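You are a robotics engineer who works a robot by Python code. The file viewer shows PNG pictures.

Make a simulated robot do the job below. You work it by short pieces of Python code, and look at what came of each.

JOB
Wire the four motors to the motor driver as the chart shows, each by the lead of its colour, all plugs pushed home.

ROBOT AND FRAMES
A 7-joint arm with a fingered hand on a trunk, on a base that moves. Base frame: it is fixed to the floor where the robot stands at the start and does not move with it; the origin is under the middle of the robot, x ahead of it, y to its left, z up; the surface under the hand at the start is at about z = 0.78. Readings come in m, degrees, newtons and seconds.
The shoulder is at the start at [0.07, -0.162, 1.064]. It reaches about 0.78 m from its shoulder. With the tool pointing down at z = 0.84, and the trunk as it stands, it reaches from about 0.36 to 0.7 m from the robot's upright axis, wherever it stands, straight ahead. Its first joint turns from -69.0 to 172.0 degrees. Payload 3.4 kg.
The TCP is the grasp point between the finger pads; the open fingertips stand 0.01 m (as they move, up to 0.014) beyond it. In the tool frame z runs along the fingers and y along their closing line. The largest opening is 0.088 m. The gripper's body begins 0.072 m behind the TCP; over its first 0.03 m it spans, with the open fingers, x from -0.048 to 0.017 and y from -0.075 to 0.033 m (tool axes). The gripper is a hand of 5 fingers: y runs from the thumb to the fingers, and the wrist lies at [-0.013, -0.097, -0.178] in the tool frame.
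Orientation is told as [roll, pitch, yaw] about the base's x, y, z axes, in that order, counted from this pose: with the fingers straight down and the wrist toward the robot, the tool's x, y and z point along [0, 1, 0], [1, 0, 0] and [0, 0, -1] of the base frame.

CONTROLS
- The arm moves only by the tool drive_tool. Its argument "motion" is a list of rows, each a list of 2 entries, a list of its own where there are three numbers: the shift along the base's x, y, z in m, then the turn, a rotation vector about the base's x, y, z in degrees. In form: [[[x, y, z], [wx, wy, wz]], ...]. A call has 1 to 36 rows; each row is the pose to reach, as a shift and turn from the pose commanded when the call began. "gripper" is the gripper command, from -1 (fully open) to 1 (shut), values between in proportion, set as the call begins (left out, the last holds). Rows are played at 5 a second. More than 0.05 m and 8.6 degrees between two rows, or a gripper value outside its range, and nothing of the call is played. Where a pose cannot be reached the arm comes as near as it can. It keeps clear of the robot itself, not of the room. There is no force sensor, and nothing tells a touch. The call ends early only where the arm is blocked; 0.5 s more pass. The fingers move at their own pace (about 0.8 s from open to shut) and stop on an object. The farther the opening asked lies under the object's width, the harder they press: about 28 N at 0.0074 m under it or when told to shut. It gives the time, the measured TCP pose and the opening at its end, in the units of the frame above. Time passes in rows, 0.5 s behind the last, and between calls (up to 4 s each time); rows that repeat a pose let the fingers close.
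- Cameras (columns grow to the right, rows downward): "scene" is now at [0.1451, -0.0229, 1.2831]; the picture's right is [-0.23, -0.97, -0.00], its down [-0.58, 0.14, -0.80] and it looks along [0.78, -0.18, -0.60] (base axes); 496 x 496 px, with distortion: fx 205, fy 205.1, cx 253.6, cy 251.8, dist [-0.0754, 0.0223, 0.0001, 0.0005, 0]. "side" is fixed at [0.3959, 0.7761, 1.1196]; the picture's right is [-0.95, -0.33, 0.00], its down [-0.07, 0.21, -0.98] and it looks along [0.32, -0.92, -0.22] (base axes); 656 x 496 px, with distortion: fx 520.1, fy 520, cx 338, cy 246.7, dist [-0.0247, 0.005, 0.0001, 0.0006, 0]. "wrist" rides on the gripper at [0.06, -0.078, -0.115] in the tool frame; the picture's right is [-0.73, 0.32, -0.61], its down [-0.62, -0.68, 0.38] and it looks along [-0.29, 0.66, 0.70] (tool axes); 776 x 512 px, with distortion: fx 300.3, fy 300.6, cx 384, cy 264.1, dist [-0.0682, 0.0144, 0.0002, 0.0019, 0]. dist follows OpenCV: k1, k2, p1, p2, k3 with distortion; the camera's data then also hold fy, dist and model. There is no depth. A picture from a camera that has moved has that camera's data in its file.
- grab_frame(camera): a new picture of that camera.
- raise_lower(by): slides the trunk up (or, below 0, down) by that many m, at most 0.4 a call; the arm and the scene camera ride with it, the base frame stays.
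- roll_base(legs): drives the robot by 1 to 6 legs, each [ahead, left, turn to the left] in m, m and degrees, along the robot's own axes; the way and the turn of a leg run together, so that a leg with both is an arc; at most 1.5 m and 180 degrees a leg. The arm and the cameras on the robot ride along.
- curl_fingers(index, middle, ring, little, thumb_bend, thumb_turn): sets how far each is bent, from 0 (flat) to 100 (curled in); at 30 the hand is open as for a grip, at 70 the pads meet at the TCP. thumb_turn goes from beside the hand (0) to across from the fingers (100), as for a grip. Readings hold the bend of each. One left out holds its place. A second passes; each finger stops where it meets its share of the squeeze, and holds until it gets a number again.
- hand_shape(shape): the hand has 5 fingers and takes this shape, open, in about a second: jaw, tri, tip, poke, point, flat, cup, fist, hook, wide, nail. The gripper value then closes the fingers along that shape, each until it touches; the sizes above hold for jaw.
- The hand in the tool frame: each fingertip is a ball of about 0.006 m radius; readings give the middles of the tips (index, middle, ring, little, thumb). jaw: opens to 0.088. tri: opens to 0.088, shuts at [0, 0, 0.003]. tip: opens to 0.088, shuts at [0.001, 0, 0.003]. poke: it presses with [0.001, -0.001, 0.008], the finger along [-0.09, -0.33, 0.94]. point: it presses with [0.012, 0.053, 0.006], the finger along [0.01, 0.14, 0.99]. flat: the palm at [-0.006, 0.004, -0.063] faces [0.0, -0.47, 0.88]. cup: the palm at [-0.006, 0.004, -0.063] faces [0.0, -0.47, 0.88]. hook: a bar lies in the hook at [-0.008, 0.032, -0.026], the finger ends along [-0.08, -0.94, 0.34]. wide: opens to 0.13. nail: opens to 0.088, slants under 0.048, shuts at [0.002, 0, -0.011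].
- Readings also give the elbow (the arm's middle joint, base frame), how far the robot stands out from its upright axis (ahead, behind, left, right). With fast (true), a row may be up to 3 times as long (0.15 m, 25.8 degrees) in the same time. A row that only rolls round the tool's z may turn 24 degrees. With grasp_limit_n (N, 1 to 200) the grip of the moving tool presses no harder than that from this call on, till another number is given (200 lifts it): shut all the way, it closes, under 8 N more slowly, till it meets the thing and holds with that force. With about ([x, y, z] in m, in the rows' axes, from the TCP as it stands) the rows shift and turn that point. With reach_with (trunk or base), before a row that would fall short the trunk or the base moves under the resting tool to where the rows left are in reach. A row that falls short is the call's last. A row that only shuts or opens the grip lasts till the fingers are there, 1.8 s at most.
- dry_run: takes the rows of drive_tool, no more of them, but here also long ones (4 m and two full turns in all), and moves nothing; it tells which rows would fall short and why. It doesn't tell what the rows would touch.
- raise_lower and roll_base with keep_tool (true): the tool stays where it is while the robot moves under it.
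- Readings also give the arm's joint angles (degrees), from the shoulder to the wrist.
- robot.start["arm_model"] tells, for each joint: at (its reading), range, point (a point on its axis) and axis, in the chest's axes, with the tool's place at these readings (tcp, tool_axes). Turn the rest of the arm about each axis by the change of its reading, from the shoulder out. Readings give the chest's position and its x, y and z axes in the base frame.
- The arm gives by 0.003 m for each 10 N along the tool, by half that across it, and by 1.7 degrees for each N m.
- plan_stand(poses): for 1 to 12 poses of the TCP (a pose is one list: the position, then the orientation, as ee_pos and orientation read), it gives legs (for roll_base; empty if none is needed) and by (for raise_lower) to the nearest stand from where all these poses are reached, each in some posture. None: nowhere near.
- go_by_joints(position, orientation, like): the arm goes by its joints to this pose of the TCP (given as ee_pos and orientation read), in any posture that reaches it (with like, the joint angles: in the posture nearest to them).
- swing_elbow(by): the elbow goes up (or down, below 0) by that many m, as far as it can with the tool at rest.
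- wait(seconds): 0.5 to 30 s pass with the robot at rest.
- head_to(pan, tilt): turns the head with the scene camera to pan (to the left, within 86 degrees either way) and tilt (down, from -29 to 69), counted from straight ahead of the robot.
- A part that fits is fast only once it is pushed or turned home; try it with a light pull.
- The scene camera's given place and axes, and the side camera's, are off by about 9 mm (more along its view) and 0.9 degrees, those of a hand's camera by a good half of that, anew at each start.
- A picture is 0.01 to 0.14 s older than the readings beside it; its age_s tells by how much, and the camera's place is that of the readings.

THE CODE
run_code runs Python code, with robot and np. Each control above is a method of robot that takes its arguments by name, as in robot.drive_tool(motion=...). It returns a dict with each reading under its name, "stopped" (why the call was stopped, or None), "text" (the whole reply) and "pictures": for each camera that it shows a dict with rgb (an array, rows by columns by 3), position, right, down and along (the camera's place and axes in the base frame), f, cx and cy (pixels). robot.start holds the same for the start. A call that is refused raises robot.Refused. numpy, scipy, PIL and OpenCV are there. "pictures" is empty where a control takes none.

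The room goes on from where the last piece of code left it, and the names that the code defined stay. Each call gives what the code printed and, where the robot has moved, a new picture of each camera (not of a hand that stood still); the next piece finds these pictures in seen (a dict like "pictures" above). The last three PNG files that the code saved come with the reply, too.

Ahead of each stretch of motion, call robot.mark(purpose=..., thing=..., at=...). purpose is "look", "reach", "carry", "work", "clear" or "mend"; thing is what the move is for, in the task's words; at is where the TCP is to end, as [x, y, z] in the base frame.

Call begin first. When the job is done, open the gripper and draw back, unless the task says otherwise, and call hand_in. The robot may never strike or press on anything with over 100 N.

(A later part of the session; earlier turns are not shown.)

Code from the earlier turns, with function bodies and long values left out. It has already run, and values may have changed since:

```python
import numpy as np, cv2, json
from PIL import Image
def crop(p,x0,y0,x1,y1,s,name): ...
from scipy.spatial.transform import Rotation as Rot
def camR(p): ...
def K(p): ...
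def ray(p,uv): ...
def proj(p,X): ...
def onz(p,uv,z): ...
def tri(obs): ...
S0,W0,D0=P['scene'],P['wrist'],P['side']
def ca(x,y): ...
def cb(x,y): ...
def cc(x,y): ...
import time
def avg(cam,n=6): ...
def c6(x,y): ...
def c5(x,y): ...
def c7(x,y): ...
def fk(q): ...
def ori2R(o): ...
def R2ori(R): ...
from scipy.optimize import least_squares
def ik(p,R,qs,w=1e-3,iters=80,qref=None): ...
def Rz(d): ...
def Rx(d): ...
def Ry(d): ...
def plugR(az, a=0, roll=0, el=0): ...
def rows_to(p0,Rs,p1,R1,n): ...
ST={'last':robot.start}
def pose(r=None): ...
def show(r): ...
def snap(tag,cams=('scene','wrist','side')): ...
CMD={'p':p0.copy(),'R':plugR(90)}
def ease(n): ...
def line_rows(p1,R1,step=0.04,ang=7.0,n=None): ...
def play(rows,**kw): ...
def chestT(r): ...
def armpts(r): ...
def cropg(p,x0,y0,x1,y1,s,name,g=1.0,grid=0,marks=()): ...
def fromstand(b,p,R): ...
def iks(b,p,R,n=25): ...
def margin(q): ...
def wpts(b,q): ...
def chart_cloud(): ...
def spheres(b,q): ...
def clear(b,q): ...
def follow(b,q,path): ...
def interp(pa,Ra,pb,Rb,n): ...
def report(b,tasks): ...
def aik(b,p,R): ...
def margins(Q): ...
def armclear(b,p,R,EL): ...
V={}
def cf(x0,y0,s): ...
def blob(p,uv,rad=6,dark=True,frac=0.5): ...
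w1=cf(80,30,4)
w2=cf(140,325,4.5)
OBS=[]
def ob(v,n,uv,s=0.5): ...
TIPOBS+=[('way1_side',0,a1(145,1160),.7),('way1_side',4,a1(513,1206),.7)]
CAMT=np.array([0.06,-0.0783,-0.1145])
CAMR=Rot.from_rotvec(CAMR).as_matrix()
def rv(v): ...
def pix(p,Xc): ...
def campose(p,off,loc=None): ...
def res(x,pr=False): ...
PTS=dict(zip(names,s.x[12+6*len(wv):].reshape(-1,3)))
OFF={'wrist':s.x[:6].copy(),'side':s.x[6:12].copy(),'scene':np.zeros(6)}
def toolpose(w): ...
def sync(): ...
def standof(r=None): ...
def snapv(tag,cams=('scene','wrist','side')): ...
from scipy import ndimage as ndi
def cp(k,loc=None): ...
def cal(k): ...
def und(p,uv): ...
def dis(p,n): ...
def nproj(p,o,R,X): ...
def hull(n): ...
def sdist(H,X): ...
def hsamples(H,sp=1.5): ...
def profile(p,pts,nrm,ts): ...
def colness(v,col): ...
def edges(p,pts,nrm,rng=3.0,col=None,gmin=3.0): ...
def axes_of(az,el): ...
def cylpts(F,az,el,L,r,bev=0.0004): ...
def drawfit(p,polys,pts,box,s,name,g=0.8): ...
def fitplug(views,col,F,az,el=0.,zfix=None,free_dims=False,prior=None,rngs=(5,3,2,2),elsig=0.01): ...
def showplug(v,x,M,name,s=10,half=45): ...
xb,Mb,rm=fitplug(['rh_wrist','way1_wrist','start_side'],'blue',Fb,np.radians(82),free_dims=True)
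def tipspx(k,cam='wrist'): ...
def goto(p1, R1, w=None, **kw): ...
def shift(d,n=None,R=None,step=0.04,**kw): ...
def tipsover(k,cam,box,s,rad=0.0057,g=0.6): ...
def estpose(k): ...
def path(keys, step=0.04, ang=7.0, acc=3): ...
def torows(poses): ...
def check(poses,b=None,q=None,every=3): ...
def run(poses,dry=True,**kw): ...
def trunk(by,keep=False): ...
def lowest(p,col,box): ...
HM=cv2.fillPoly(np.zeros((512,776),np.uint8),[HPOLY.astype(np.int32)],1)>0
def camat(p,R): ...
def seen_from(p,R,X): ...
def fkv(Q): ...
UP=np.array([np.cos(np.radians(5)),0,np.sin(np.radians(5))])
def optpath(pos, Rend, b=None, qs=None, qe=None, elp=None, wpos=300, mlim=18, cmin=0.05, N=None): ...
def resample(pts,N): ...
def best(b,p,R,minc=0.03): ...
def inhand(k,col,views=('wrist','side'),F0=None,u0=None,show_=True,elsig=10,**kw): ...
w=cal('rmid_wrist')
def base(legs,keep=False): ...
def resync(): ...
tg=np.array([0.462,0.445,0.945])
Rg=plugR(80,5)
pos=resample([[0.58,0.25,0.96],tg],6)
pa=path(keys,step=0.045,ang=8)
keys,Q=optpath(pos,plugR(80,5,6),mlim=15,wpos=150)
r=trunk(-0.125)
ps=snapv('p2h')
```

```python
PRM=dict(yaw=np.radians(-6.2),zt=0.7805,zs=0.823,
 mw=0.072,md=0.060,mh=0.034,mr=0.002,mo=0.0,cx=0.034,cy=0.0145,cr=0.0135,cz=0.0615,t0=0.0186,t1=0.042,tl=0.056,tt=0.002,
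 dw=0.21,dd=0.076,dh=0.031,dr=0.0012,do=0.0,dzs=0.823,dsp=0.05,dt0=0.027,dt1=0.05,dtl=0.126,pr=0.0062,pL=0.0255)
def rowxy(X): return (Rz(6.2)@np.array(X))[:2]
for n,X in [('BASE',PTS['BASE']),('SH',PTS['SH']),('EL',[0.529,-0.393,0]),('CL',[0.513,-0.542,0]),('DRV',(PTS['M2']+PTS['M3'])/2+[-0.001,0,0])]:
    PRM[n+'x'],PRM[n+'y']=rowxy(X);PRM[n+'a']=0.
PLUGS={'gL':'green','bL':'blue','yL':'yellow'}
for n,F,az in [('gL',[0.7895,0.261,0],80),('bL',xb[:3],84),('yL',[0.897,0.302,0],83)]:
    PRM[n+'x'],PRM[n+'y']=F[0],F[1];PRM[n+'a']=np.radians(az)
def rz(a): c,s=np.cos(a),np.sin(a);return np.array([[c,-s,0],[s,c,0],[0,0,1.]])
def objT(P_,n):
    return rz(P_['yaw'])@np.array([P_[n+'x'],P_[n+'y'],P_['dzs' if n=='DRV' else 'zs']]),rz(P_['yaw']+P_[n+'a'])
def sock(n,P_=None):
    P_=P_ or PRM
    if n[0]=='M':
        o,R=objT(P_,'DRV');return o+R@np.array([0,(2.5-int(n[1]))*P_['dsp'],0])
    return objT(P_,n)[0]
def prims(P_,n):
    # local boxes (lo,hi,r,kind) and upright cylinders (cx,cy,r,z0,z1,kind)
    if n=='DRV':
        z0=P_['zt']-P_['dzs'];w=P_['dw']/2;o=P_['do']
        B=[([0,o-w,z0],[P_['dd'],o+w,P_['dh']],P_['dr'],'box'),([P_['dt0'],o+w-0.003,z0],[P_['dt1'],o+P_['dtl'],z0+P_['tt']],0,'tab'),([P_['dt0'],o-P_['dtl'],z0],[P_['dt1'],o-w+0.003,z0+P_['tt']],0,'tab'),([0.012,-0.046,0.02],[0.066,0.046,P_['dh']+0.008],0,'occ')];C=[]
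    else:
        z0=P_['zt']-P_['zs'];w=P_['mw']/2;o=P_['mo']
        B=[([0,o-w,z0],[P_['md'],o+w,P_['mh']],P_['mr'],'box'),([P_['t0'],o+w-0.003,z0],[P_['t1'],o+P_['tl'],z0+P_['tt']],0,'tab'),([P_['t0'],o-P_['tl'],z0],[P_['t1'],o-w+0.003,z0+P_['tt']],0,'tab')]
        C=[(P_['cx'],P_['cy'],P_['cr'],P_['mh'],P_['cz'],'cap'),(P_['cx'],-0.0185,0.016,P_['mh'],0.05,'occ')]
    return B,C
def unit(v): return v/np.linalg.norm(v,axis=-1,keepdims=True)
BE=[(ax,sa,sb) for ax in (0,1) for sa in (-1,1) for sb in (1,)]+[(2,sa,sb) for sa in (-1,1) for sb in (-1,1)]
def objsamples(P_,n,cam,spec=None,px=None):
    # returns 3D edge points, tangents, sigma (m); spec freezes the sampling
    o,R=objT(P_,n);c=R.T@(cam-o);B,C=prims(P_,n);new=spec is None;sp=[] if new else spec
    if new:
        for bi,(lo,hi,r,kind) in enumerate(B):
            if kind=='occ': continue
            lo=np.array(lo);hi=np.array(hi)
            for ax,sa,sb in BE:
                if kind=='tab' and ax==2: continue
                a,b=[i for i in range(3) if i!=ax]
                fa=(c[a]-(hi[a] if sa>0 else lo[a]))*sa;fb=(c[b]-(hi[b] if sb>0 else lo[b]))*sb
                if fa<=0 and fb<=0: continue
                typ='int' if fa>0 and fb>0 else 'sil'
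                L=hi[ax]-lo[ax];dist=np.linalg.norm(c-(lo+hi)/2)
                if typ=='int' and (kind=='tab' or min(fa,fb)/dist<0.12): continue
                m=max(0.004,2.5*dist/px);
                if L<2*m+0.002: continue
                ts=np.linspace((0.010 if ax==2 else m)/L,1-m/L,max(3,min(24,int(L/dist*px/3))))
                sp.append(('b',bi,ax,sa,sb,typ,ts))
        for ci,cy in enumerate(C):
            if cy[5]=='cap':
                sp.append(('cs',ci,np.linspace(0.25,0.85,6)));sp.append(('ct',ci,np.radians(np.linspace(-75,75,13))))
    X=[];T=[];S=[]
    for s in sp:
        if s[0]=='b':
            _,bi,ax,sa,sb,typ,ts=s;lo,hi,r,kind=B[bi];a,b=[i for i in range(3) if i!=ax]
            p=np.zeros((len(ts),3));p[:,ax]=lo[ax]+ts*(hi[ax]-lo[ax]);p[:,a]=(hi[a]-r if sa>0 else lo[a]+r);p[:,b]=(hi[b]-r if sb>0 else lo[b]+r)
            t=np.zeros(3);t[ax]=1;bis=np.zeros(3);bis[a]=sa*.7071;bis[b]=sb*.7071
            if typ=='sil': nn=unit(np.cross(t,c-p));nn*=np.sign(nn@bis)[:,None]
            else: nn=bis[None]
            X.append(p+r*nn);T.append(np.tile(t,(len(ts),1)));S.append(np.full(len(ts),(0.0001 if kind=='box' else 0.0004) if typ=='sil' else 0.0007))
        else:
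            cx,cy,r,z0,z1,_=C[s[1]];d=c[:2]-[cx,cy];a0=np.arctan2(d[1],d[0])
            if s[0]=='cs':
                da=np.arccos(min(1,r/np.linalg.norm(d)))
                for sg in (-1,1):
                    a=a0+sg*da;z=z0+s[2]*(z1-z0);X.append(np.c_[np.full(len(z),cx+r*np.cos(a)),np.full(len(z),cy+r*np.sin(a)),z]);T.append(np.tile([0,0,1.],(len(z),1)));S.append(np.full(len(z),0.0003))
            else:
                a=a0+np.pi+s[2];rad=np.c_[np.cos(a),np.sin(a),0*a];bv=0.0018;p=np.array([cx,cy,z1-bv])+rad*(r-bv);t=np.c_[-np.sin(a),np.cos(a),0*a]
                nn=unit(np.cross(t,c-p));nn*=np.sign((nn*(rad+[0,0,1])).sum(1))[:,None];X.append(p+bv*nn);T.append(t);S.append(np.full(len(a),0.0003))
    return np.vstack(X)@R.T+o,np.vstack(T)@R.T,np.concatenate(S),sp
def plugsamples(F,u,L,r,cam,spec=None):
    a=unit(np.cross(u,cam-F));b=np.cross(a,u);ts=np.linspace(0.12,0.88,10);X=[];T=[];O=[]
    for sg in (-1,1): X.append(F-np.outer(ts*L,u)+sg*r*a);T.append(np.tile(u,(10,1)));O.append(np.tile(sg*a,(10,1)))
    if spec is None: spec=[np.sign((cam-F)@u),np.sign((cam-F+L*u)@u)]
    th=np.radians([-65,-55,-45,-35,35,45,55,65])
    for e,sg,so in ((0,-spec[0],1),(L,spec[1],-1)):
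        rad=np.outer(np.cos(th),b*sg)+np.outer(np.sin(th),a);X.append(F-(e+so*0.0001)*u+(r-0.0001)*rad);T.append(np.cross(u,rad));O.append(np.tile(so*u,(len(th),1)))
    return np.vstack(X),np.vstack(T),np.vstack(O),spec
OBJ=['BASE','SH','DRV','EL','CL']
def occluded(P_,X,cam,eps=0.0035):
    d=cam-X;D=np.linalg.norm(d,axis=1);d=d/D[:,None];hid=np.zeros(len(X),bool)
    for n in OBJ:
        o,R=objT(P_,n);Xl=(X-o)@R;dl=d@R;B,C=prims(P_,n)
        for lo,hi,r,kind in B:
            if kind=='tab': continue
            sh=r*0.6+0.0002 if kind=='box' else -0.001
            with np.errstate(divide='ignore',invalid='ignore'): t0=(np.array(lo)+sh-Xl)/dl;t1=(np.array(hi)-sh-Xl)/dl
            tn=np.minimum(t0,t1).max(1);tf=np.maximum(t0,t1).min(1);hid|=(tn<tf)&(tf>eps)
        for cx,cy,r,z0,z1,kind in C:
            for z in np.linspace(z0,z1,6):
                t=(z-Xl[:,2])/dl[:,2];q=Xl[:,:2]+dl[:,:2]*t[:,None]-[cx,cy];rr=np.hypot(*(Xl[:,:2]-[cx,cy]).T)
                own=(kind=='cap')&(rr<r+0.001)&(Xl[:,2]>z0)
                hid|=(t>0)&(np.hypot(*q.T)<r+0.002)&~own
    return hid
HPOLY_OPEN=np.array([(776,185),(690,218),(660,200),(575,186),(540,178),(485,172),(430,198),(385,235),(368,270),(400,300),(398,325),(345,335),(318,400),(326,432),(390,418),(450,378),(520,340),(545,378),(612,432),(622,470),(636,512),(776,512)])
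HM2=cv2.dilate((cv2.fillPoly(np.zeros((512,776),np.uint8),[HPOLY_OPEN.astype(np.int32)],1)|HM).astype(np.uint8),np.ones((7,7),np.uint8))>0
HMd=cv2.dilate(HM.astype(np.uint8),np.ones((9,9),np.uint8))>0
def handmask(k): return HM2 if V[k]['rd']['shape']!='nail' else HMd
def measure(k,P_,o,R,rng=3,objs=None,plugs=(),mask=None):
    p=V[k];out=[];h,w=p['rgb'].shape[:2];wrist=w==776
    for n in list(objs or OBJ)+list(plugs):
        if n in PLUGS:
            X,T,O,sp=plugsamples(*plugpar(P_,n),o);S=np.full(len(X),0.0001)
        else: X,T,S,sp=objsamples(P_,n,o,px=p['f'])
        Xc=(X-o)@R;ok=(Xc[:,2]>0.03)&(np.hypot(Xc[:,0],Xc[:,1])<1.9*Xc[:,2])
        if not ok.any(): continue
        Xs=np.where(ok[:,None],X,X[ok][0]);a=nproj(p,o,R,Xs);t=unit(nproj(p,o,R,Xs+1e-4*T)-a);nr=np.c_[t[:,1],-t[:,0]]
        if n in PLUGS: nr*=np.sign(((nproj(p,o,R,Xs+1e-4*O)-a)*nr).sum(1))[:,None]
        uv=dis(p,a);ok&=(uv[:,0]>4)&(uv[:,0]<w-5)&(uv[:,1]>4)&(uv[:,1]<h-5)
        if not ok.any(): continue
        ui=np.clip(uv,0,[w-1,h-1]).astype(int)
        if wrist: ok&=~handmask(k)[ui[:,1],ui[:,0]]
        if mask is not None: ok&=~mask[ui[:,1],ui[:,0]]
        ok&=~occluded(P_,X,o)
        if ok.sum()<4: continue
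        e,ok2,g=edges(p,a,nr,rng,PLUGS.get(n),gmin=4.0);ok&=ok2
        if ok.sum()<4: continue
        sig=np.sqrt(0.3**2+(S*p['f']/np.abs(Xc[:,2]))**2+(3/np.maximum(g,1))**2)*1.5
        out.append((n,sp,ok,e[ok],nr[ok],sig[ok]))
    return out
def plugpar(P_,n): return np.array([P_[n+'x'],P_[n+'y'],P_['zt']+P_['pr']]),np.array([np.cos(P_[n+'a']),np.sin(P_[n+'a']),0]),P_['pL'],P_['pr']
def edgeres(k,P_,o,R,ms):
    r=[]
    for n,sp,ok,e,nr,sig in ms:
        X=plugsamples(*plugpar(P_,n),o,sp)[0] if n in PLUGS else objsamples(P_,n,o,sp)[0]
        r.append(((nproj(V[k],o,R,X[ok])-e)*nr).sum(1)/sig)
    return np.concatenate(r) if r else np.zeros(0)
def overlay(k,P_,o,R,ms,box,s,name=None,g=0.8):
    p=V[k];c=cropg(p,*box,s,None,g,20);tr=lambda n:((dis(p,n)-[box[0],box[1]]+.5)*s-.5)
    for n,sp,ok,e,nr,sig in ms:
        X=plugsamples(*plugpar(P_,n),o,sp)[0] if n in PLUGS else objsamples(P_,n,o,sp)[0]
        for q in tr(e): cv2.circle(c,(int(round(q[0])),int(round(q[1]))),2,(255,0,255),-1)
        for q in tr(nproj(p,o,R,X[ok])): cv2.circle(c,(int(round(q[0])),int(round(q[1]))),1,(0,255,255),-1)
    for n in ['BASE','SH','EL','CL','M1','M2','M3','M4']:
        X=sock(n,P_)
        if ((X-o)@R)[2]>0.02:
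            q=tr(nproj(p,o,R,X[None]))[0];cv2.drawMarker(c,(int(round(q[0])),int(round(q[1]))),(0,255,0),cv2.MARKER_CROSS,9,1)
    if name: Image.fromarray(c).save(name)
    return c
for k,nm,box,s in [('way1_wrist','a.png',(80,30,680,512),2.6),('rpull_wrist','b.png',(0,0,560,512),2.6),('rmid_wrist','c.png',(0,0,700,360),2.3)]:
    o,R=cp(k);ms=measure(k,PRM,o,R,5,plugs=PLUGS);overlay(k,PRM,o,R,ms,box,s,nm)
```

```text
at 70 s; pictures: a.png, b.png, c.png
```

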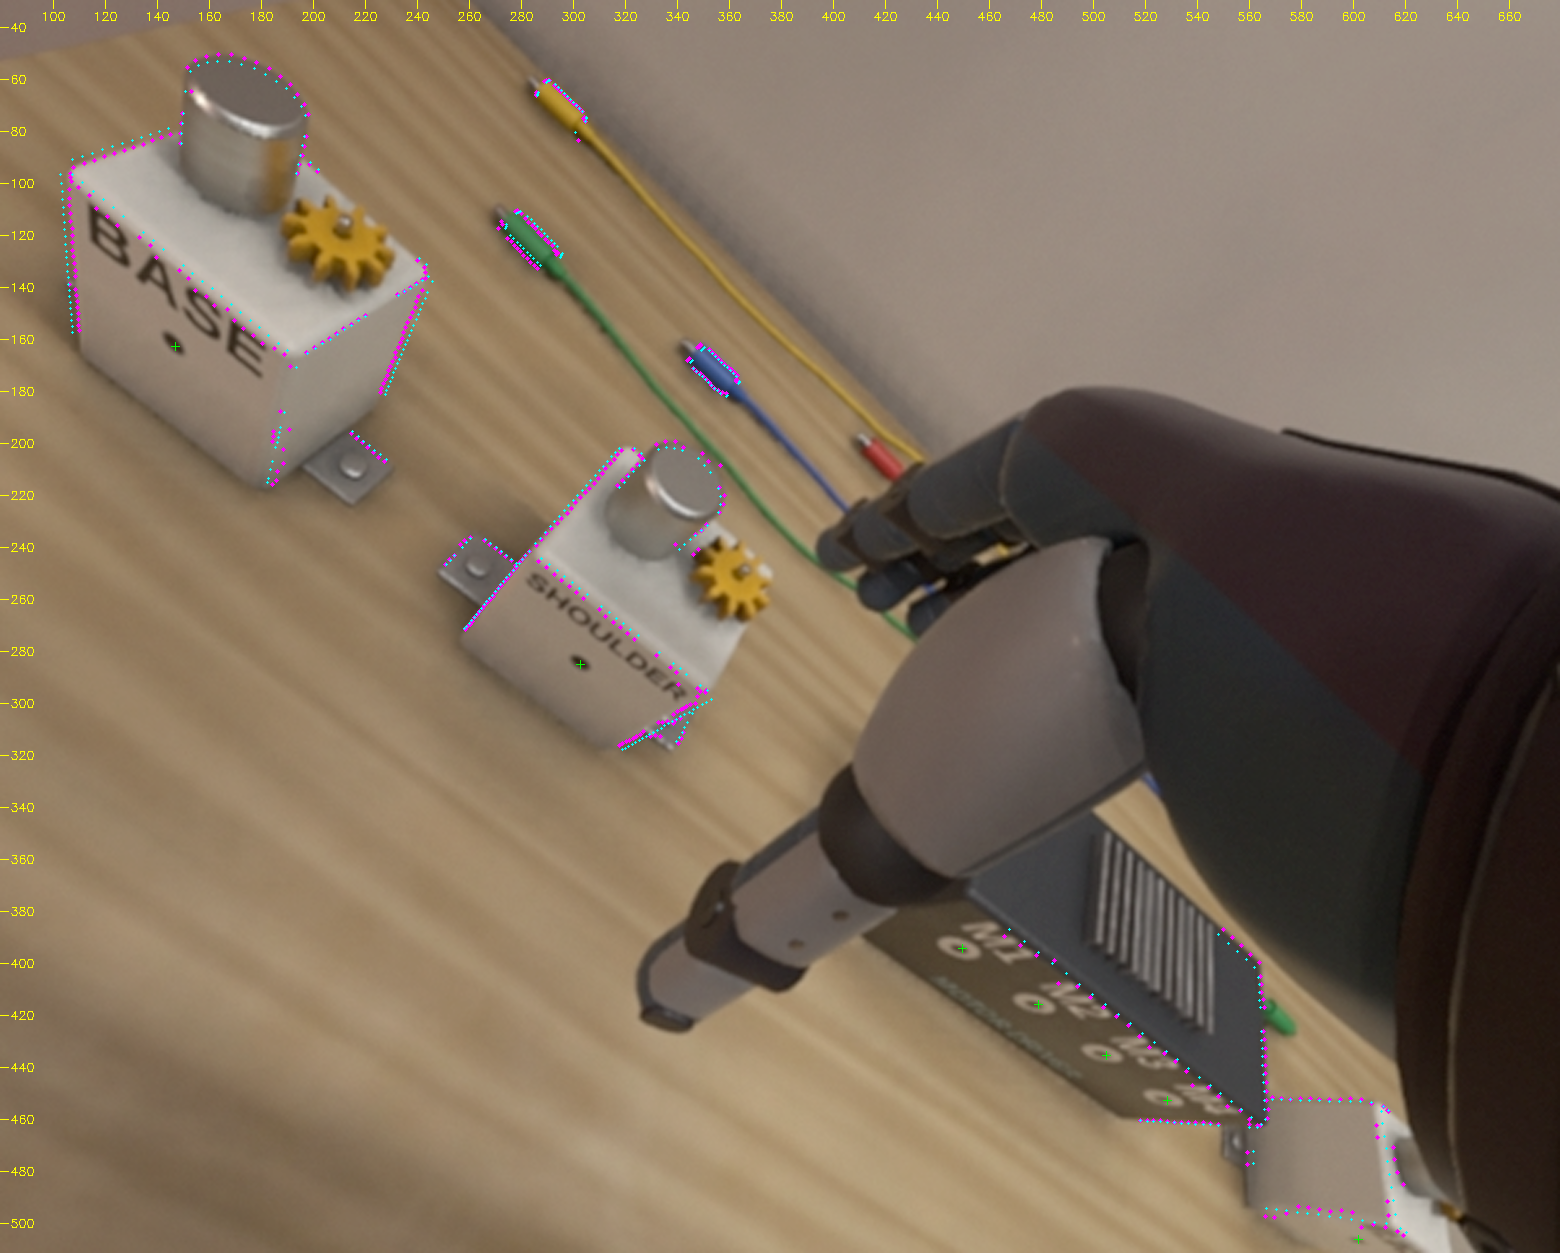

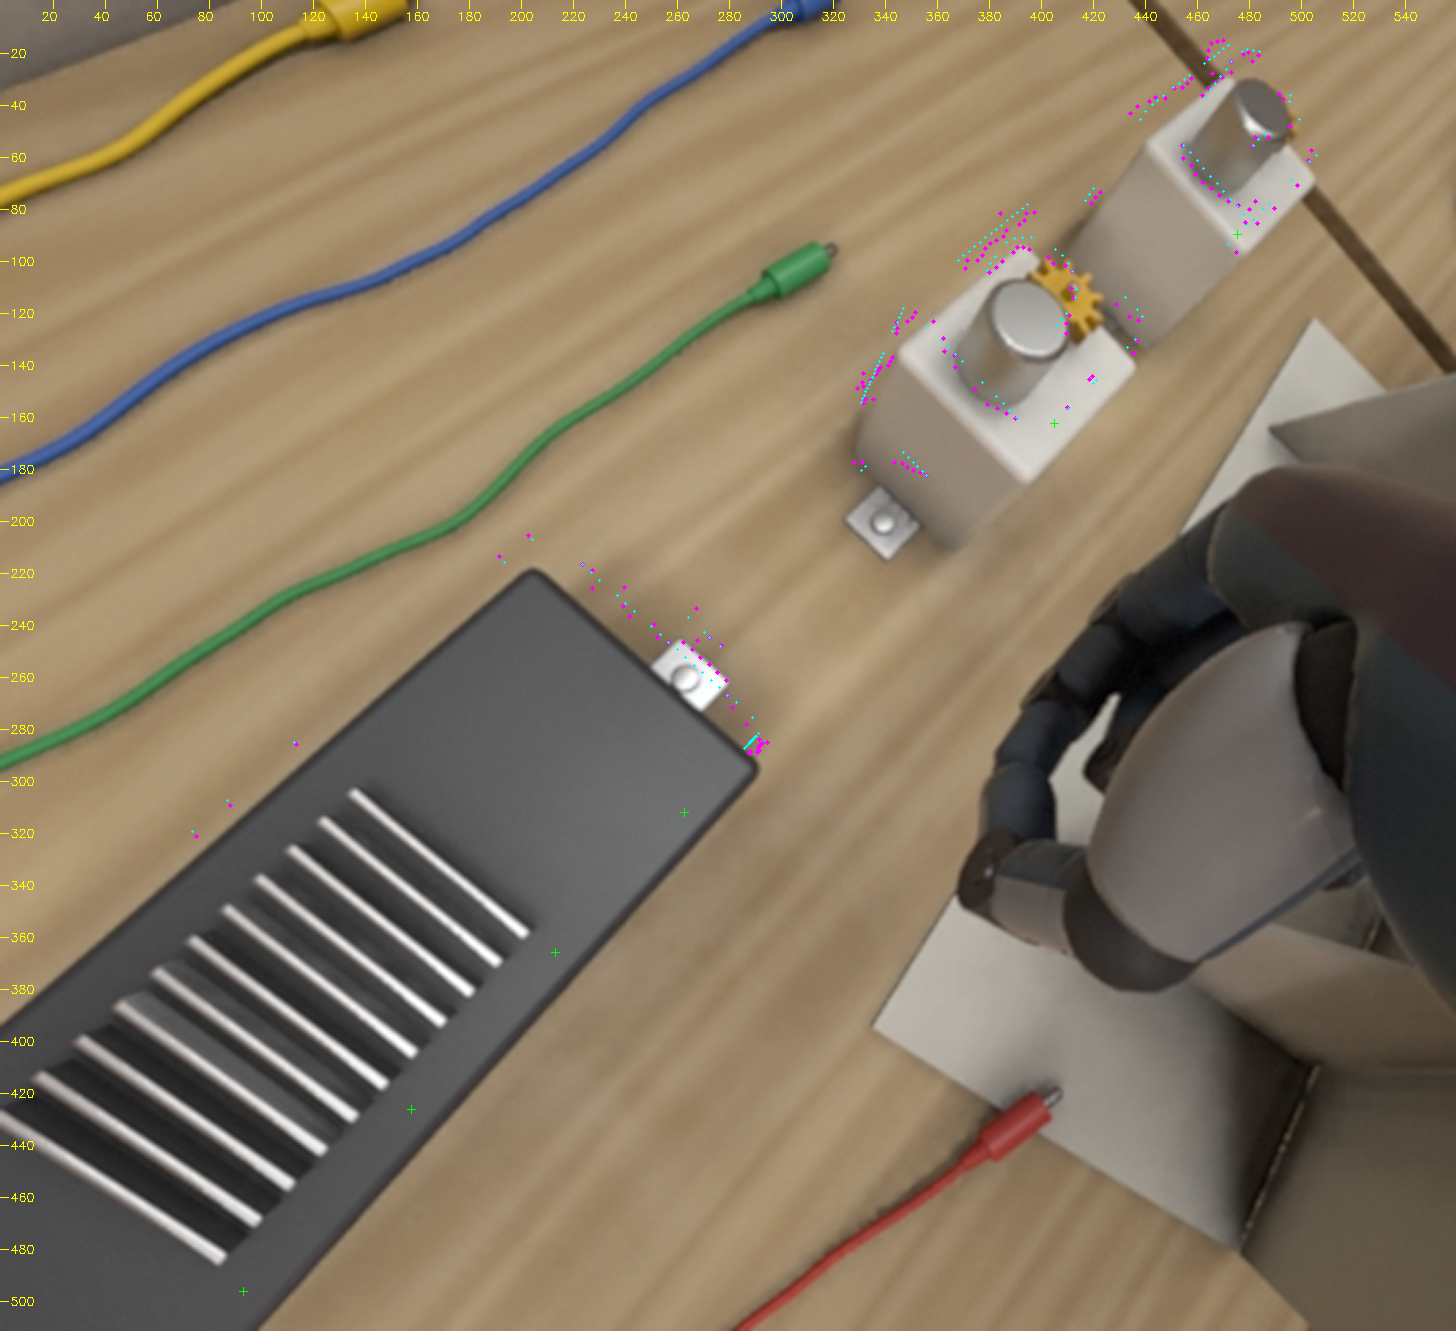

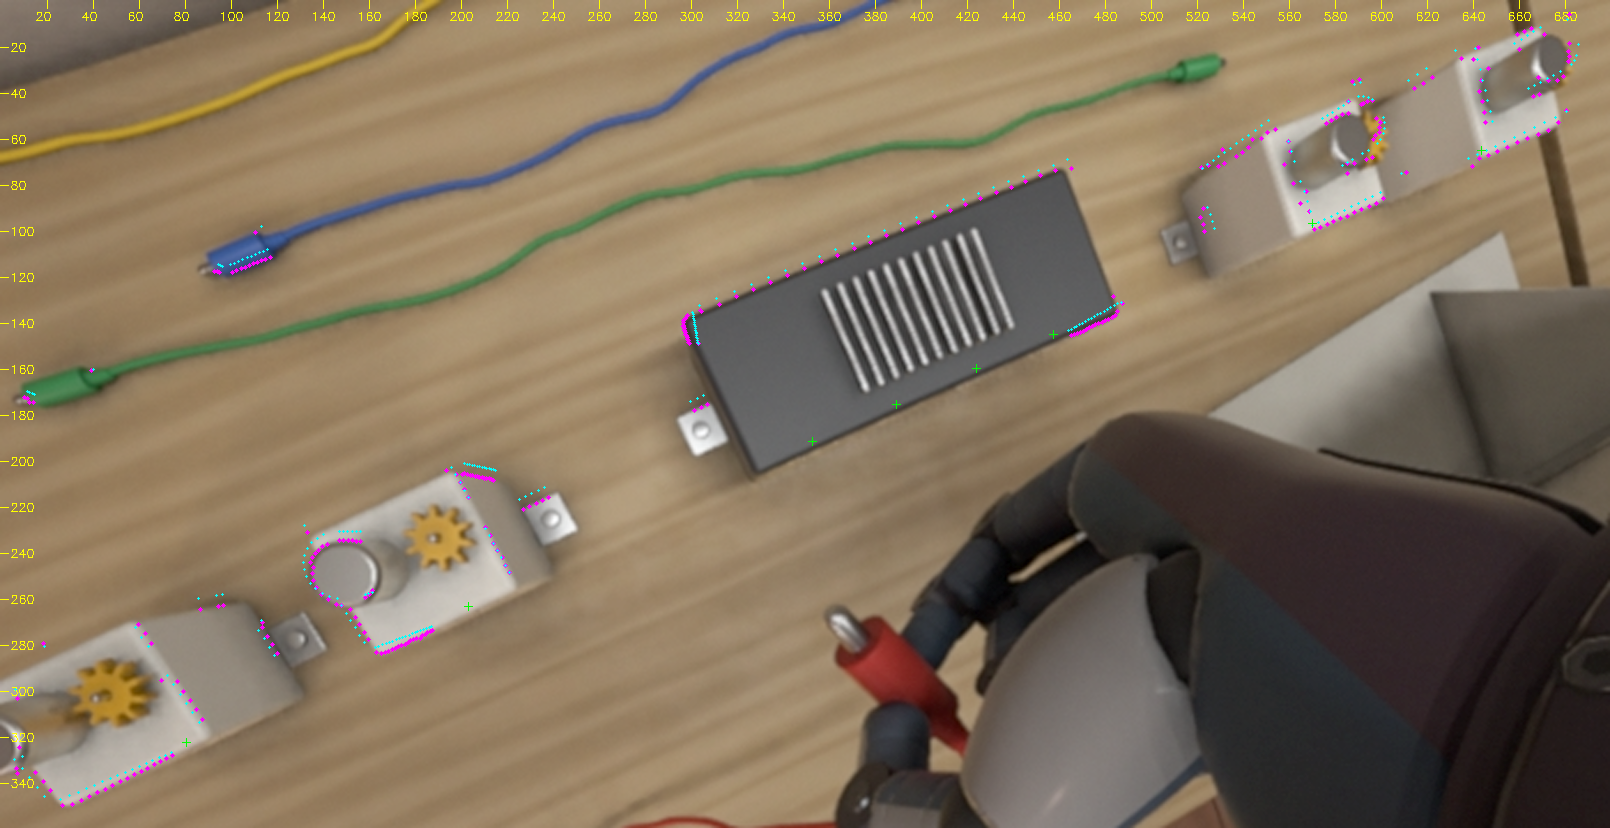

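```python
def sockpx(k,n,o=None,R=None,P_=None,start=None,ret=False):
    P_=P_ or PRM;p=V[k]
    if o is None: o,R=cp(k)
    X=sock(n,P_);Ro=objT(P_,'DRV' if n[0]=='M' else n)[1];g=ndi.spline_filter(p['rgb'].astype(float).mean(2),3)
    if start is not None:
        d=R@np.r_[und(p,[start])[0]/p['f'],1];X=o+d*((X-o)@Ro[:,0])/(d@Ro[:,0])
    rad=0.0098 if n[0]=='M' else 0.0075;a=np.arange(-rad,rad+1e-9,0.0003);A,B_=np.meshgrid(a,a);m=np.hypot(A,B_)<rad
    for it in range(6):
        uv=pix(p,(X+A[...,None]*Ro[:,1]+B_[...,None]*Ro[:,2]-o)@R);v=ndi.map_coordinates(g,[uv[...,1],uv[...,0]],order=3,prefilter=False,mode='nearest')
        if n[0]!='M': v=-v
        bg=np.percentile(v[m],20 if n[0]=='M' else 35);wt=np.clip(v-bg-0.25*(v[m].max()-bg),0,0.5*(v[m].max()-bg))*m
        X=X+((wt*A).sum()*Ro[:,1]+(wt*B_).sum()*Ro[:,2])/wt.sum()
    uv=pix(p,(X-o)@R)
    return (uv,v,X) if ret else uv
OBS=[o for o in OBS if o[1][0]!='M']
for n,uv in [('M1',(448.5,394.5)),('M2',(477.5,415.5)),('M3',(503.5,435)),('M4',(527,452.5))]: ob('way1_wrist',n,sockpx('way1_wrist',n,start=uv),.2)
for n,uv in [('M1',(881,466)),('M2',(924,425)),('M3',(965,388)),('M4',(1001,353))]: ob('start_side',n,sockpx('start_side',n,start=c5(*uv)),.3)
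print([(o[0],o[1],np.round(o[2],1)) for o in OBS[-8:]])
f_=cf(0,0,2.6)
for n,uv in [('E_ls',(884,522)),('E_cap',(1030,319)),('C_cap',(1262,108)),('D_br',(533,570)),('D_fr',(757,770)),('finRb',(353,792)),('finRf',(526,934)),('finLf',(222,1258)),('gR',(834,249))]: ob('rpull_wrist',n,f_(*uv),.7)
f_=cf(0,0,2.3)
for n,uv in [('D_ls',(701,429)),('S_rs',(551,519)),('B_rs',(297,638)),('S_cap',(343,574)),('S_shaft',(432,538)),('B_shaft',(96,697)),('E_ls',(1180,243)),('E_cap',(1349,138)),('C_cap',(1551,58)),('D_br',(1064,169)),('D_fr',(1117,315)),('finRb',(974,231)),('finRf',(1011,326)),('finLf',(866,390)),('finLb',(825,291)),('gtip',(17,401)),('btip',(201,270)),('gR',(1223,63))]: ob('rmid_wrist',n,f_(*uv),.7)
for n,uv in [('S_ls',(228,407)),('B_rs',(152,426)),('S_cap',(271,437)),('S_shaft',(325,412)),('gtip',(52,231)),('btip',(202,195))]: ob('turn_wrist',n,uv,1.)
f_=cf(80,30,2.6)
for n,uv in [('B_rs',w1(545,716)),('S_ls',w1(733,872)),('finRf',f_(1212,1031)),('finLf',f_(1096,941)),('finLb',f_(1110,832)),('E_ls',f_(1237,1142))]: ob('way1_wrist',n,uv,.7)
for n,uv in [('B_ls',w2(160,262)),('S_ls',w2(885,672))]: ob('way2_wrist',n,uv,.7)
for n,uv in [('E_cap',(1042,107)),('C_cap',(1122,52)),('D_ls',(718,610)),('B_ls',(163,1165)),('S_ls',(486,868)),('E_ls',(1035,349))]: ob('start_side',n,c5(*uv),.7)
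ob('rh_wrist','btip',(28,266),1.);ob('rh_wrist','rtip',(303.5,310),1.);ob('p2h_wrist','ytip',(515,97),1.);ob('p2h_wrist','gtip',(534,155),1.)
TIPOBS+=[('rh_wrist',0,(383.7,271.6),.7),('rh_wrist',1,(401.8,288.3),.7),('rl_wrist',0,(373,300.5),.7),('rl_wrist',1,(394.5,326.5),.7),('rh2_wrist',0,(404.3,275.3),.7),('rh2_wrist',4,(384.7,330.3),.7),('rh_side',0,(231,301.3),.5),('rh_side',4,(253,304.5),.5),('rl_side',0,(235.5,265.3),.5),('rl_side',1,(244,263.5),.5),('rh2_side',0,(234,304.5),.5),('rh2_side',4,(250.3,307),.5)]
def nompose(k):
    # mean of the two readings, as a nominal camera pose
    t,Rt=estpose(k.rsplit('_',1)[0]);return t+Rt@CAMT,Rt@CAMR
NOM={}
def wpose(k,off,loc):
    if k not in NOM: NOM[k]=nompose(k)
    o,R=NOM[k];o=o+loc[:3];R=rv(loc[3:])@R;return o+R@off[:3],R@rv(off[3:])
names=sorted({o[1] for o in OBS if sum(q[1]==o[1] for q in OBS)>1})
X0=np.array([tri([(cal(o[0]),o[2]) for o in OBS if o[1]==n])[0] for n in names])
wv=sorted({o[0] for o in OBS+TIPOBS if 'wrist' in o[0]})
def res(x,pr=False):
    off={'wrist':x[:6],'side':x[6:12]};loc={k:x[12+6*i:18+6*i] for i,k in enumerate(wv)};X=x[12+6*len(wv):].reshape(-1,3);r=[]
    r+=list(x[:3]/0.005)+list(x[3:6]/0.009)+list(x[6:9]/0.009)+list(x[9:12]/0.016)
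    for k in wv: r+=list(loc[k][:3]/0.0007)+list(loc[k][3:]/0.0015)
    cams={k:wpose(k,off['wrist'],loc[k]) for k in wv};sc=campose(D0,off['side'])
    for v,n,uv,s in OBS:
        if n not in names: continue
        o,R=cams.get(v,sc);e=pix(V[v],(X[names.index(n)]-o)@R)-uv;r+=list(e/s)
        if pr and np.abs(e).max()>1.0: print(v,n,e.round(2))
    for v,i,uv,s in TIPOBS:
        wk=v.split('_')[0]+'_wrist';o,R=wpose(wk,np.zeros(6),loc[wk]);Rt=R@CAMR.T;t=o-Rt@CAMT
        o,R=cams.get(v,sc);e=pix(V[v],(t+Rt@np.array(V[v]['rd']['fingertips'][i])-o)@R)-uv;r+=list(e/np.hypot(s,1.2 if 'wrist' in v else 0.4))
        if pr: print(v,i,e.round(2))
    return np.array(r)
s=least_squares(res,np.r_[OFF['wrist'],OFF['side'],np.zeros(6*len(wv)),X0.ravel()],x_scale=0.001,loss='soft_l1',max_nfev=40);res(s.x,True)
print('wrist off',s.x[:3],np.degrees(s.x[3:6]),'side',s.x[6:9],np.degrees(s.x[9:12]),s.cost)
LOC={k:s.x[12+6*i:18+6*i] for i,k in enumerate(wv)}
for k in wv: print(k,(LOC[k][:3]*1000).round(1),np.degrees(LOC[k][3:]).round(2))
PTS=dict(zip(names,s.x[12+6*len(wv):].reshape(-1,3)))
for n in names: print(n,PTS[n],Rz(6.2)@PTS[n])
sP=s
```

```text
[('way1_wrist', 'M1', array([448.5, 393.9])), ('way1_wrist', 'M2', array([477.5, 415.2])), ('way1_wrist', 'M3', array([503.6, 434.3])), ('way1_wrist', 'M4', array([527.1, 451.7])), ('start_side', 'M1', array([405.3, 313. ])), ('start_side', 'M2', array([414.3, 304.3])), ('start_side', 'M3', array([422.3, 297. ])), ('start_side', 'M4', array([429.6, 290. ]))]
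way2_wrist B_cap [-1.4   0.05]
start_wrist B_cap [ 0.58 -1.51]
start_wrist S_lt_f [ 0.16 -1.12]
turn_wrist S_cap [ 0.1  -1.05]
start_side E_ls [-2.32 -0.29]
p2h_wrist ytip [-1.32 -0.07]
way2_wrist 0 [ 0.38 -0.33]
way2_wrist 1 [-0.07  0.1 ]
way2_wrist 4 [ 3.44 -2.34]
way2_side 0 [0.07 0.55]
way2_side 1 [0.85 0.46]
way2_side 4 [-0.07  0.29]
way1_side 0 [0.15 0.66]
way1_side 4 [ 0.18 -0.21]
rh_wrist 0 [-0.79 -1.53]
rh_wrist 1 [ 1.14 -0.7 ]
rl_wrist 0 [ 0.32 -2.31]
rl_wrist 1 [ 0.08 -2.86]
rh2_wrist 0 [0.39 0.57]
rh2_wrist 4 [1.08 1.63]
rh_side 0 [-0.37  0.11]
rh_side 4 [ 0.39 -0.44]
rl_side 0 [0.16 0.47]
rl_side 1 [ 0.06 -0.06]
rh2_side 0 [-0.04 -0.03]
rh2_side 4 [-0.19 -0.01]
wrist off [ 0.0002  0.0064 -0.0012] [ 0.2461 -0.357  -0.2748] side [ 0.0019 -0.0023  0.0021] [ 0.208  -0.3254 -0.3489] 41.02305055585832
p2h_wrist [ 0.1  0.3 -0. ] [0.01 0.   0.05]
rh2_wrist [-0.1 -0.1 -0. ] [-0.  0. -0.]
rh_wrist [-0.3 -0.9 -0.5] [-0.03  0.01  0.  ]
rl_wrist [0.2 0.  0.2] [-0.   -0.01  0.  ]
rmid_wrist [ 0.1 -0.1  0.7] [-0.01 -0.02 -0.  ]
rpull_wrist [ 0.8  0.6 -0.1] [ 0.02 -0.02  0.02]
start_wrist [-0.1  0.2  0. ] [0.01 0.01 0.01]
turn_wrist [ 0.4  0.2 -0.4] [ 0.01 -0.01 -0.  ]
way1_wrist [-0.2 -0.3 -0.2] [ 0.04 -0.   -0.02]
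way2_wrist [-0.7 -0.1  0.4] [-0.04  0.01 -0.13]
BASE [0.6001 0.2885 0.8246] [0.5654 0.3516 0.8246]
B_cap [0.6355 0.2989 0.886 ] [0.5995 0.3657 0.886 ]
B_ls [0.6353 0.3318 0.7849] [0.5958 0.3985 0.7849]
B_lt_b [0.6477 0.3393 0.7812] [0.6073 0.4073 0.7812]
B_lt_f [0.6252 0.3422 0.7817] [0.5845 0.4077 0.7817]
B_rs [0.6243 0.2374 0.7852] [0.595  0.3034 0.7852]
B_rt_b [0.6357 0.2279 0.7816] [0.6074 0.2952 0.7816]
B_rt_f [0.6113 0.2295 0.7836] [0.5829 0.2942 0.7836]
B_shaft [0.6318 0.2657 0.8741] [0.5994 0.3324 0.8741]
C_cap [ 0.5433 -0.5169  0.8863] [ 0.5959 -0.4552  0.8863]
D_br [ 0.6191 -0.2298  0.8568] [ 0.6403 -0.1616  0.8568]
D_fr [ 0.5433 -0.221   0.8559] [ 0.564  -0.1611  0.8559]
D_ls [ 0.6068 -0.0076  0.7829] [0.6041 0.058  0.7829]
E_cap [ 0.56   -0.3679  0.8858] [ 0.5964 -0.3053  0.8858]
E_ls [ 0.5586 -0.3337  0.7846] [ 0.5914 -0.2714  0.7846]
M1 [ 0.5627 -0.0478  0.8247] [0.5646 0.0132 0.8247]
M2 [ 0.557  -0.0947  0.8258] [ 0.564  -0.034   0.8258]
M3 [ 0.5519 -0.1436  0.8251] [ 0.5642 -0.0831  0.8251]
M4 [ 0.5463 -0.1909  0.8254] [ 0.5638 -0.1308  0.8254]
SH [0.5832 0.1394 0.8247] [0.5647 0.2016 0.8247]
S_cap [0.6184 0.1493 0.8867] [0.5986 0.2152 0.8867]
S_ls [0.6176 0.1824 0.7839] [0.5943 0.2481 0.7839]
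S_lt_b [0.6309 0.1905 0.7823] [0.6067 0.2575 0.7823]
S_lt_f [0.6076 0.1932 0.7817] [0.5832 0.2576 0.7817]
S_shaft [0.6148 0.1166 0.8742] [0.5986 0.1823 0.8742]
btip [0.7993 0.1632 0.7878] [0.777  0.2486 0.7878]
finLb [ 0.6217 -0.086   0.8675] [ 0.6273 -0.0183  0.8675]
finLf [ 0.5735 -0.0801  0.8656] [ 0.5788 -0.0177  0.8656]
finRb [ 0.6127 -0.1658  0.866 ] [ 0.627  -0.0987  0.866 ]
finRf [ 0.5646 -0.1601  0.8667] [ 0.5786 -0.0982  0.8667]
gR [ 0.6443 -0.4175  0.7852] [ 0.6856 -0.3455  0.7852]
gtip [0.7884 0.2711 0.7877] [0.7545 0.3546 0.7877]
rtip [0.8367 0.0465 0.7879] [0.8267 0.1366 0.7879]
ytip [0.8953 0.3116 0.7877] [0.8564 0.4064 0.7877]
at 70 s; pictures: none, as the robot has not moved
```

```python
OFF['wrist']=sP.x[:6].copy();OFF['side']=sP.x[6:12].copy()
def cp(k,loc=None):
    if isinstance(k,str):
        if k.endswith('wrist'): return wpose(k,OFF['wrist'],LOC.get(k,np.zeros(6)))
        p=V[k]
    else: p=k
    cam='wrist' if p['rgb'].shape[1]==776 else 'side' if p['rgb'].shape[1]==656 else 'scene'
    return campose(p,OFF[cam])
def tool(k):
    o,R=wpose(k+'_wrist',np.zeros(6),LOC.get(k+'_wrist',np.zeros(6)));Rt=R@CAMR.T;return o-Rt@CAMT,Rt
PRM.update(yaw=np.radians(-6.3),zt=0.781,zs=0.8248,dzs=0.825,dsp=0.048,mw=0.067,md=0.059,mh=0.034,cz=0.0618,dw=0.205,dd=0.076,dh=0.032,tl=0.0565,dtl=0.124,dt0=0.028,dt1=0.051)
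rw=lambda X:(Rz(6.3)@np.array(X))[:2]
for n,X in [('BASE',rw(PTS['BASE'])),('SH',rw(PTS['SH'])),('EL',rw(PTS['E_cap'])-[0.034,0.014]),('CL',rw(PTS['C_cap'])-[0.034,0.014]),('DRV',rw((PTS['M2']+PTS['M3'])/2))]: PRM[n+'x'],PRM[n+'y']=X
for n,t_ in [('gL','gtip'),('bL','btip'),('yL','ytip')]:
    PRM[n+'x'],PRM[n+'y']=PTS[t_][:2]-0.0095*np.array([np.cos(PRM[n+'a']),np.sin(PRM[n+'a'])])
SIGP={k:0.003 for k in PRM};SIGP.update(yaw=0.01,mr=0.001,dr=0.001,mo=0.002,do=0.002,tt=0.0005,pr=0.0003,pL=0.0005,zt=0.002,**{n+'a':0.004 for n in OBJ},**{n+'a':0.1 for n in PLUGS})
PRM0=dict(PRM)
BV={k:tuple(PLUGS) for k in ['start_wrist','way1_wrist','way2_wrist','rh_wrist','rl_wrist','rh2_wrist','rd2_wrist','rl3_wrist','rmid_wrist','rpull_wrist','turn_wrist','p2high_wrist','p2h_wrist','start_side']}
SOCKV=[('start_wrist','BASE'),('start_wrist','SH'),('start_wrist','EL'),('way1_wrist','BASE'),('way1_wrist','SH')]+[('way1_wrist','M%d'%i) for i in range(1,5)]+[('start_side',n) for n in ['BASE','SH','M1','M2','M3','M4']]
def huber(r,c=2.0): return r/(1+(r/c)**2)**0.5*(1+(r/c)**2)**0.12
def bundle(rng=3,iters=2):
    keys=list(PRM);ws=[k for k in BV if k.endswith('wrist')];nP=len(keys)
    x=np.r_[[PRM[k] for k in keys],OFF['wrist'],OFF['side'],np.concatenate([LOC.get(k,np.zeros(6)) for k in ws])]
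    ms={k:measure(k,PRM,*cp(k),rng,plugs=BV[k]) for k in BV};so={kn:sockpx(*kn) for kn in SOCKV}
    def vres(k,x):
        P_=dict(zip(keys,x[:nP]))
        if k.endswith('wrist'): i=nP+12+6*ws.index(k);o,R=wpose(k,x[nP:nP+6],x[i:i+6])
        else: o,R=campose(V[k],x[nP+6:nP+12])
        r=[edgeres(k,P_,o,R,ms[k])]
        for (kk,n),uv in so.items():
            if kk==k: r.append((pix(V[k],(sock(n,P_)-o)@R)-uv)/0.15)
        return np.concatenate(r)
    def ores(x):
        r=[(x[:nP]-[PRM0[k] for k in keys])/[SIGP[k] for k in keys],x[nP:nP+3]/0.005,x[nP+3:nP+6]/0.009,x[nP+6:nP+9]/0.009,x[nP+9:nP+12]/0.016,(x[nP+12:].reshape(-1,6)/([0.00055]*3+[0.0012]*3)).ravel()]
        for v,i,uv,s in TIPOBS:
            wk=v.split('_')[0]+'_wrist'
            if wk not in ws: continue
            j=nP+12+6*ws.index(wk);o,R=wpose(wk,np.zeros(6),x[j:j+6]);Rt=R@CAMR.T;t=o-Rt@CAMT
            o,R=wpose(wk,x[nP:nP+6],x[j:j+6]) if v==wk else campose(D0,x[nP+6:nP+12])
            r.append((pix(V[v],(t+Rt@np.array(V[v]['rd']['fingertips'][i])-o)@R)-uv)/np.hypot(s,1.3 if 'wrist' in v else 0.4))
        return np.concatenate(r)
    for it in range(iters):
        H=np.zeros((len(x),len(x)));g=np.zeros(len(x));stat={}
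        for k in list(BV)+[None]:
            fn=(lambda y:vres(k,y)) if k else ores;r0=fn(x)
            if not len(r0): continue
            idx=range(len(x)) if k is None else list(range(nP))+(list(range(nP,nP+6))+list(range(nP+12+6*ws.index(k),nP+18+6*ws.index(k))) if k.endswith('wrist') else list(range(nP+6,nP+12)))
            J=np.zeros((len(r0),len(x)))
            for i in idx: y=x.copy();y[i]+=1e-6;J[:,i]=(fn(y)-r0)/1e-6
            w=1/(1+(r0/1.5)**2) if k else np.ones(len(r0));H+=J.T@(J*w[:,None]);g+=J.T@(w*r0);stat[k]=(len(r0),round(float(np.median(np.abs(r0))),2))
        x=x-np.linalg.solve(H,g)
    PRM.update(zip(keys,map(float,x[:nP])));OFF['wrist']=x[nP:nP+6].copy();OFF['side']=x[nP+6:nP+12].copy()
    for i,k in enumerate(ws): LOC[k]=x[nP+12+6*i:nP+18+6*i].copy()
    return stat,np.sqrt(np.diag(np.linalg.inv(H)))
t0=time.time()
for rg in (4,2.5): st,sd_=bundle(rg,2)
print(time.time()-t0,st)
print({k:round(v*1000,2) for k,v in PRM.items()})
print('wrist',OFF['wrist'][:3]*1000,np.degrees(OFF['wrist'][3:]),'side',OFF['side'][:3]*1000,np.degrees(OFF['side'][3:]))
for k in LOC: print(k,(LOC[k][:3]*1000).round(1),np.degrees(LOC[k][3:]).round(2))
for k,nm,box,s in [('way1_wrist','a.png',(80,30,680,512),2.6),('rpull_wrist','b.png',(0,0,560,512),2.6),('start_side','c.png',(80,220,480,470),4)]:
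    o,R=cp(k);ms=measure(k,PRM,o,R,2,plugs=PLUGS);overlay(k,PRM,o,R,ms,box,s,nm)
```

```text
18.972940921783447 {'start_wrist': (342, 0.62), 'way1_wrist': (448, 0.5), 'way2_wrist': (285, 0.38), 'rh_wrist': (35, 0.26), 'rl_wrist': (50, 0.13), 'rh2_wrist': (26, 0.37), 'rd2_wrist': (20, 0.15), 'rl3_wrist': (92, 0.4), 'rmid_wrist': (471, 0.56), 'rpull_wrist': (322, 0.43), 'turn_wrist': (323, 0.29), 'p2high_wrist': (18, 0.34), 'p2h_wrist': (91, 0.29), 'start_side': (596, 0.61), None: (182, 0.35)}
{'yaw': -111.08, 'zt': 780.09, 'zs': 824.85, 'mw': 69.24, 'md': 59.14, 'mh': 32.62, 'mr': 2.18, 'mo': -0.01, 'cx': 33.92, 'cy': 14.13, 'cr': 13.76, 'cz': 62.74, 't0': 17.81, 't1': 41.47, 'tl': 56.6, 'tt': 1.82, 'dw': 208.61, 'dd': 79.01, 'dh': 31.82, 'dr': 1.2, 'do': -0.02, 'dzs': 825.41, 'dsp': 48.42, 'dt0': 27.98, 'dt1': 51.06, 'dtl': 126.5, 'pr': 6.37, 'pL': 25.74, 'BASEx': 564.55, 'BASEy': 353.35, 'BASEa': -5.29, 'SHx': 564.1, 'SHy': 203.36, 'SHa': -5.75, 'ELx': 563.25, 'ELy': -318.28, 'ELa': 6.0, 'CLx': 563.01, 'CLy': -469.65, 'CLa': 3.66, 'DRVx': 563.85, 'DRVy': -57.74, 'DRVa': 0.71, 'gLx': 787.31, 'gLy': 263.82, 'gLa': 1364.99, 'bLx': 798.8, 'bLy': 155.62, 'bLa': 1459.65, 'yLx': 896.39, 'yLy': 303.82, 'yLa': 1475.65}
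wrist [ 0.1454  6.3451 -1.7026] [ 0.2183 -0.3741 -0.2674] side [ 0.1334 -4.1135  1.9203] [ 0.0838 -0.2128 -0.5565]
p2h_wrist [ 0.  -0.1 -1.3] [0.04 0.02 0.  ]
rh2_wrist [-1.2  0.  -0.2] [0.   0.05 0.03]
rh_wrist [-0.5 -0.4 -0.5] [-0.01  0.03 -0.01]
rl_wrist [-0.1  0.2 -0. ] [0.   0.01 0.03]
rmid_wrist [ 0.2 -0.2  1.8] [-0.08  0.06  0.01]
rpull_wrist [0.6 0.1 0.4] [-0.12 -0.03  0.  ]
start_wrist [0.8 0.4 0.5] [0.01 0.07 0.01]
turn_wrist [ 0.   0.6 -1.1] [-0.03 -0.03 -0.02]
way1_wrist [ 0.1 -0.4  0.7] [ 0.07  0.12 -0.03]
way2_wrist [-0.1 -0.4 -0.2] [-0.03  0.01 -0.06]
rd2_wrist [-0.3 -0.1 -0.4] [-0.01  0.01  0.  ]
rl3_wrist [0.2 0.  0.1] [ 0.01 -0.03 -0.01]
p2high_wrist [0.1 0.2 0.2] [ 0.   -0.04  0.03]
at 70 s; pictures: a.png, b.png, c.png
```

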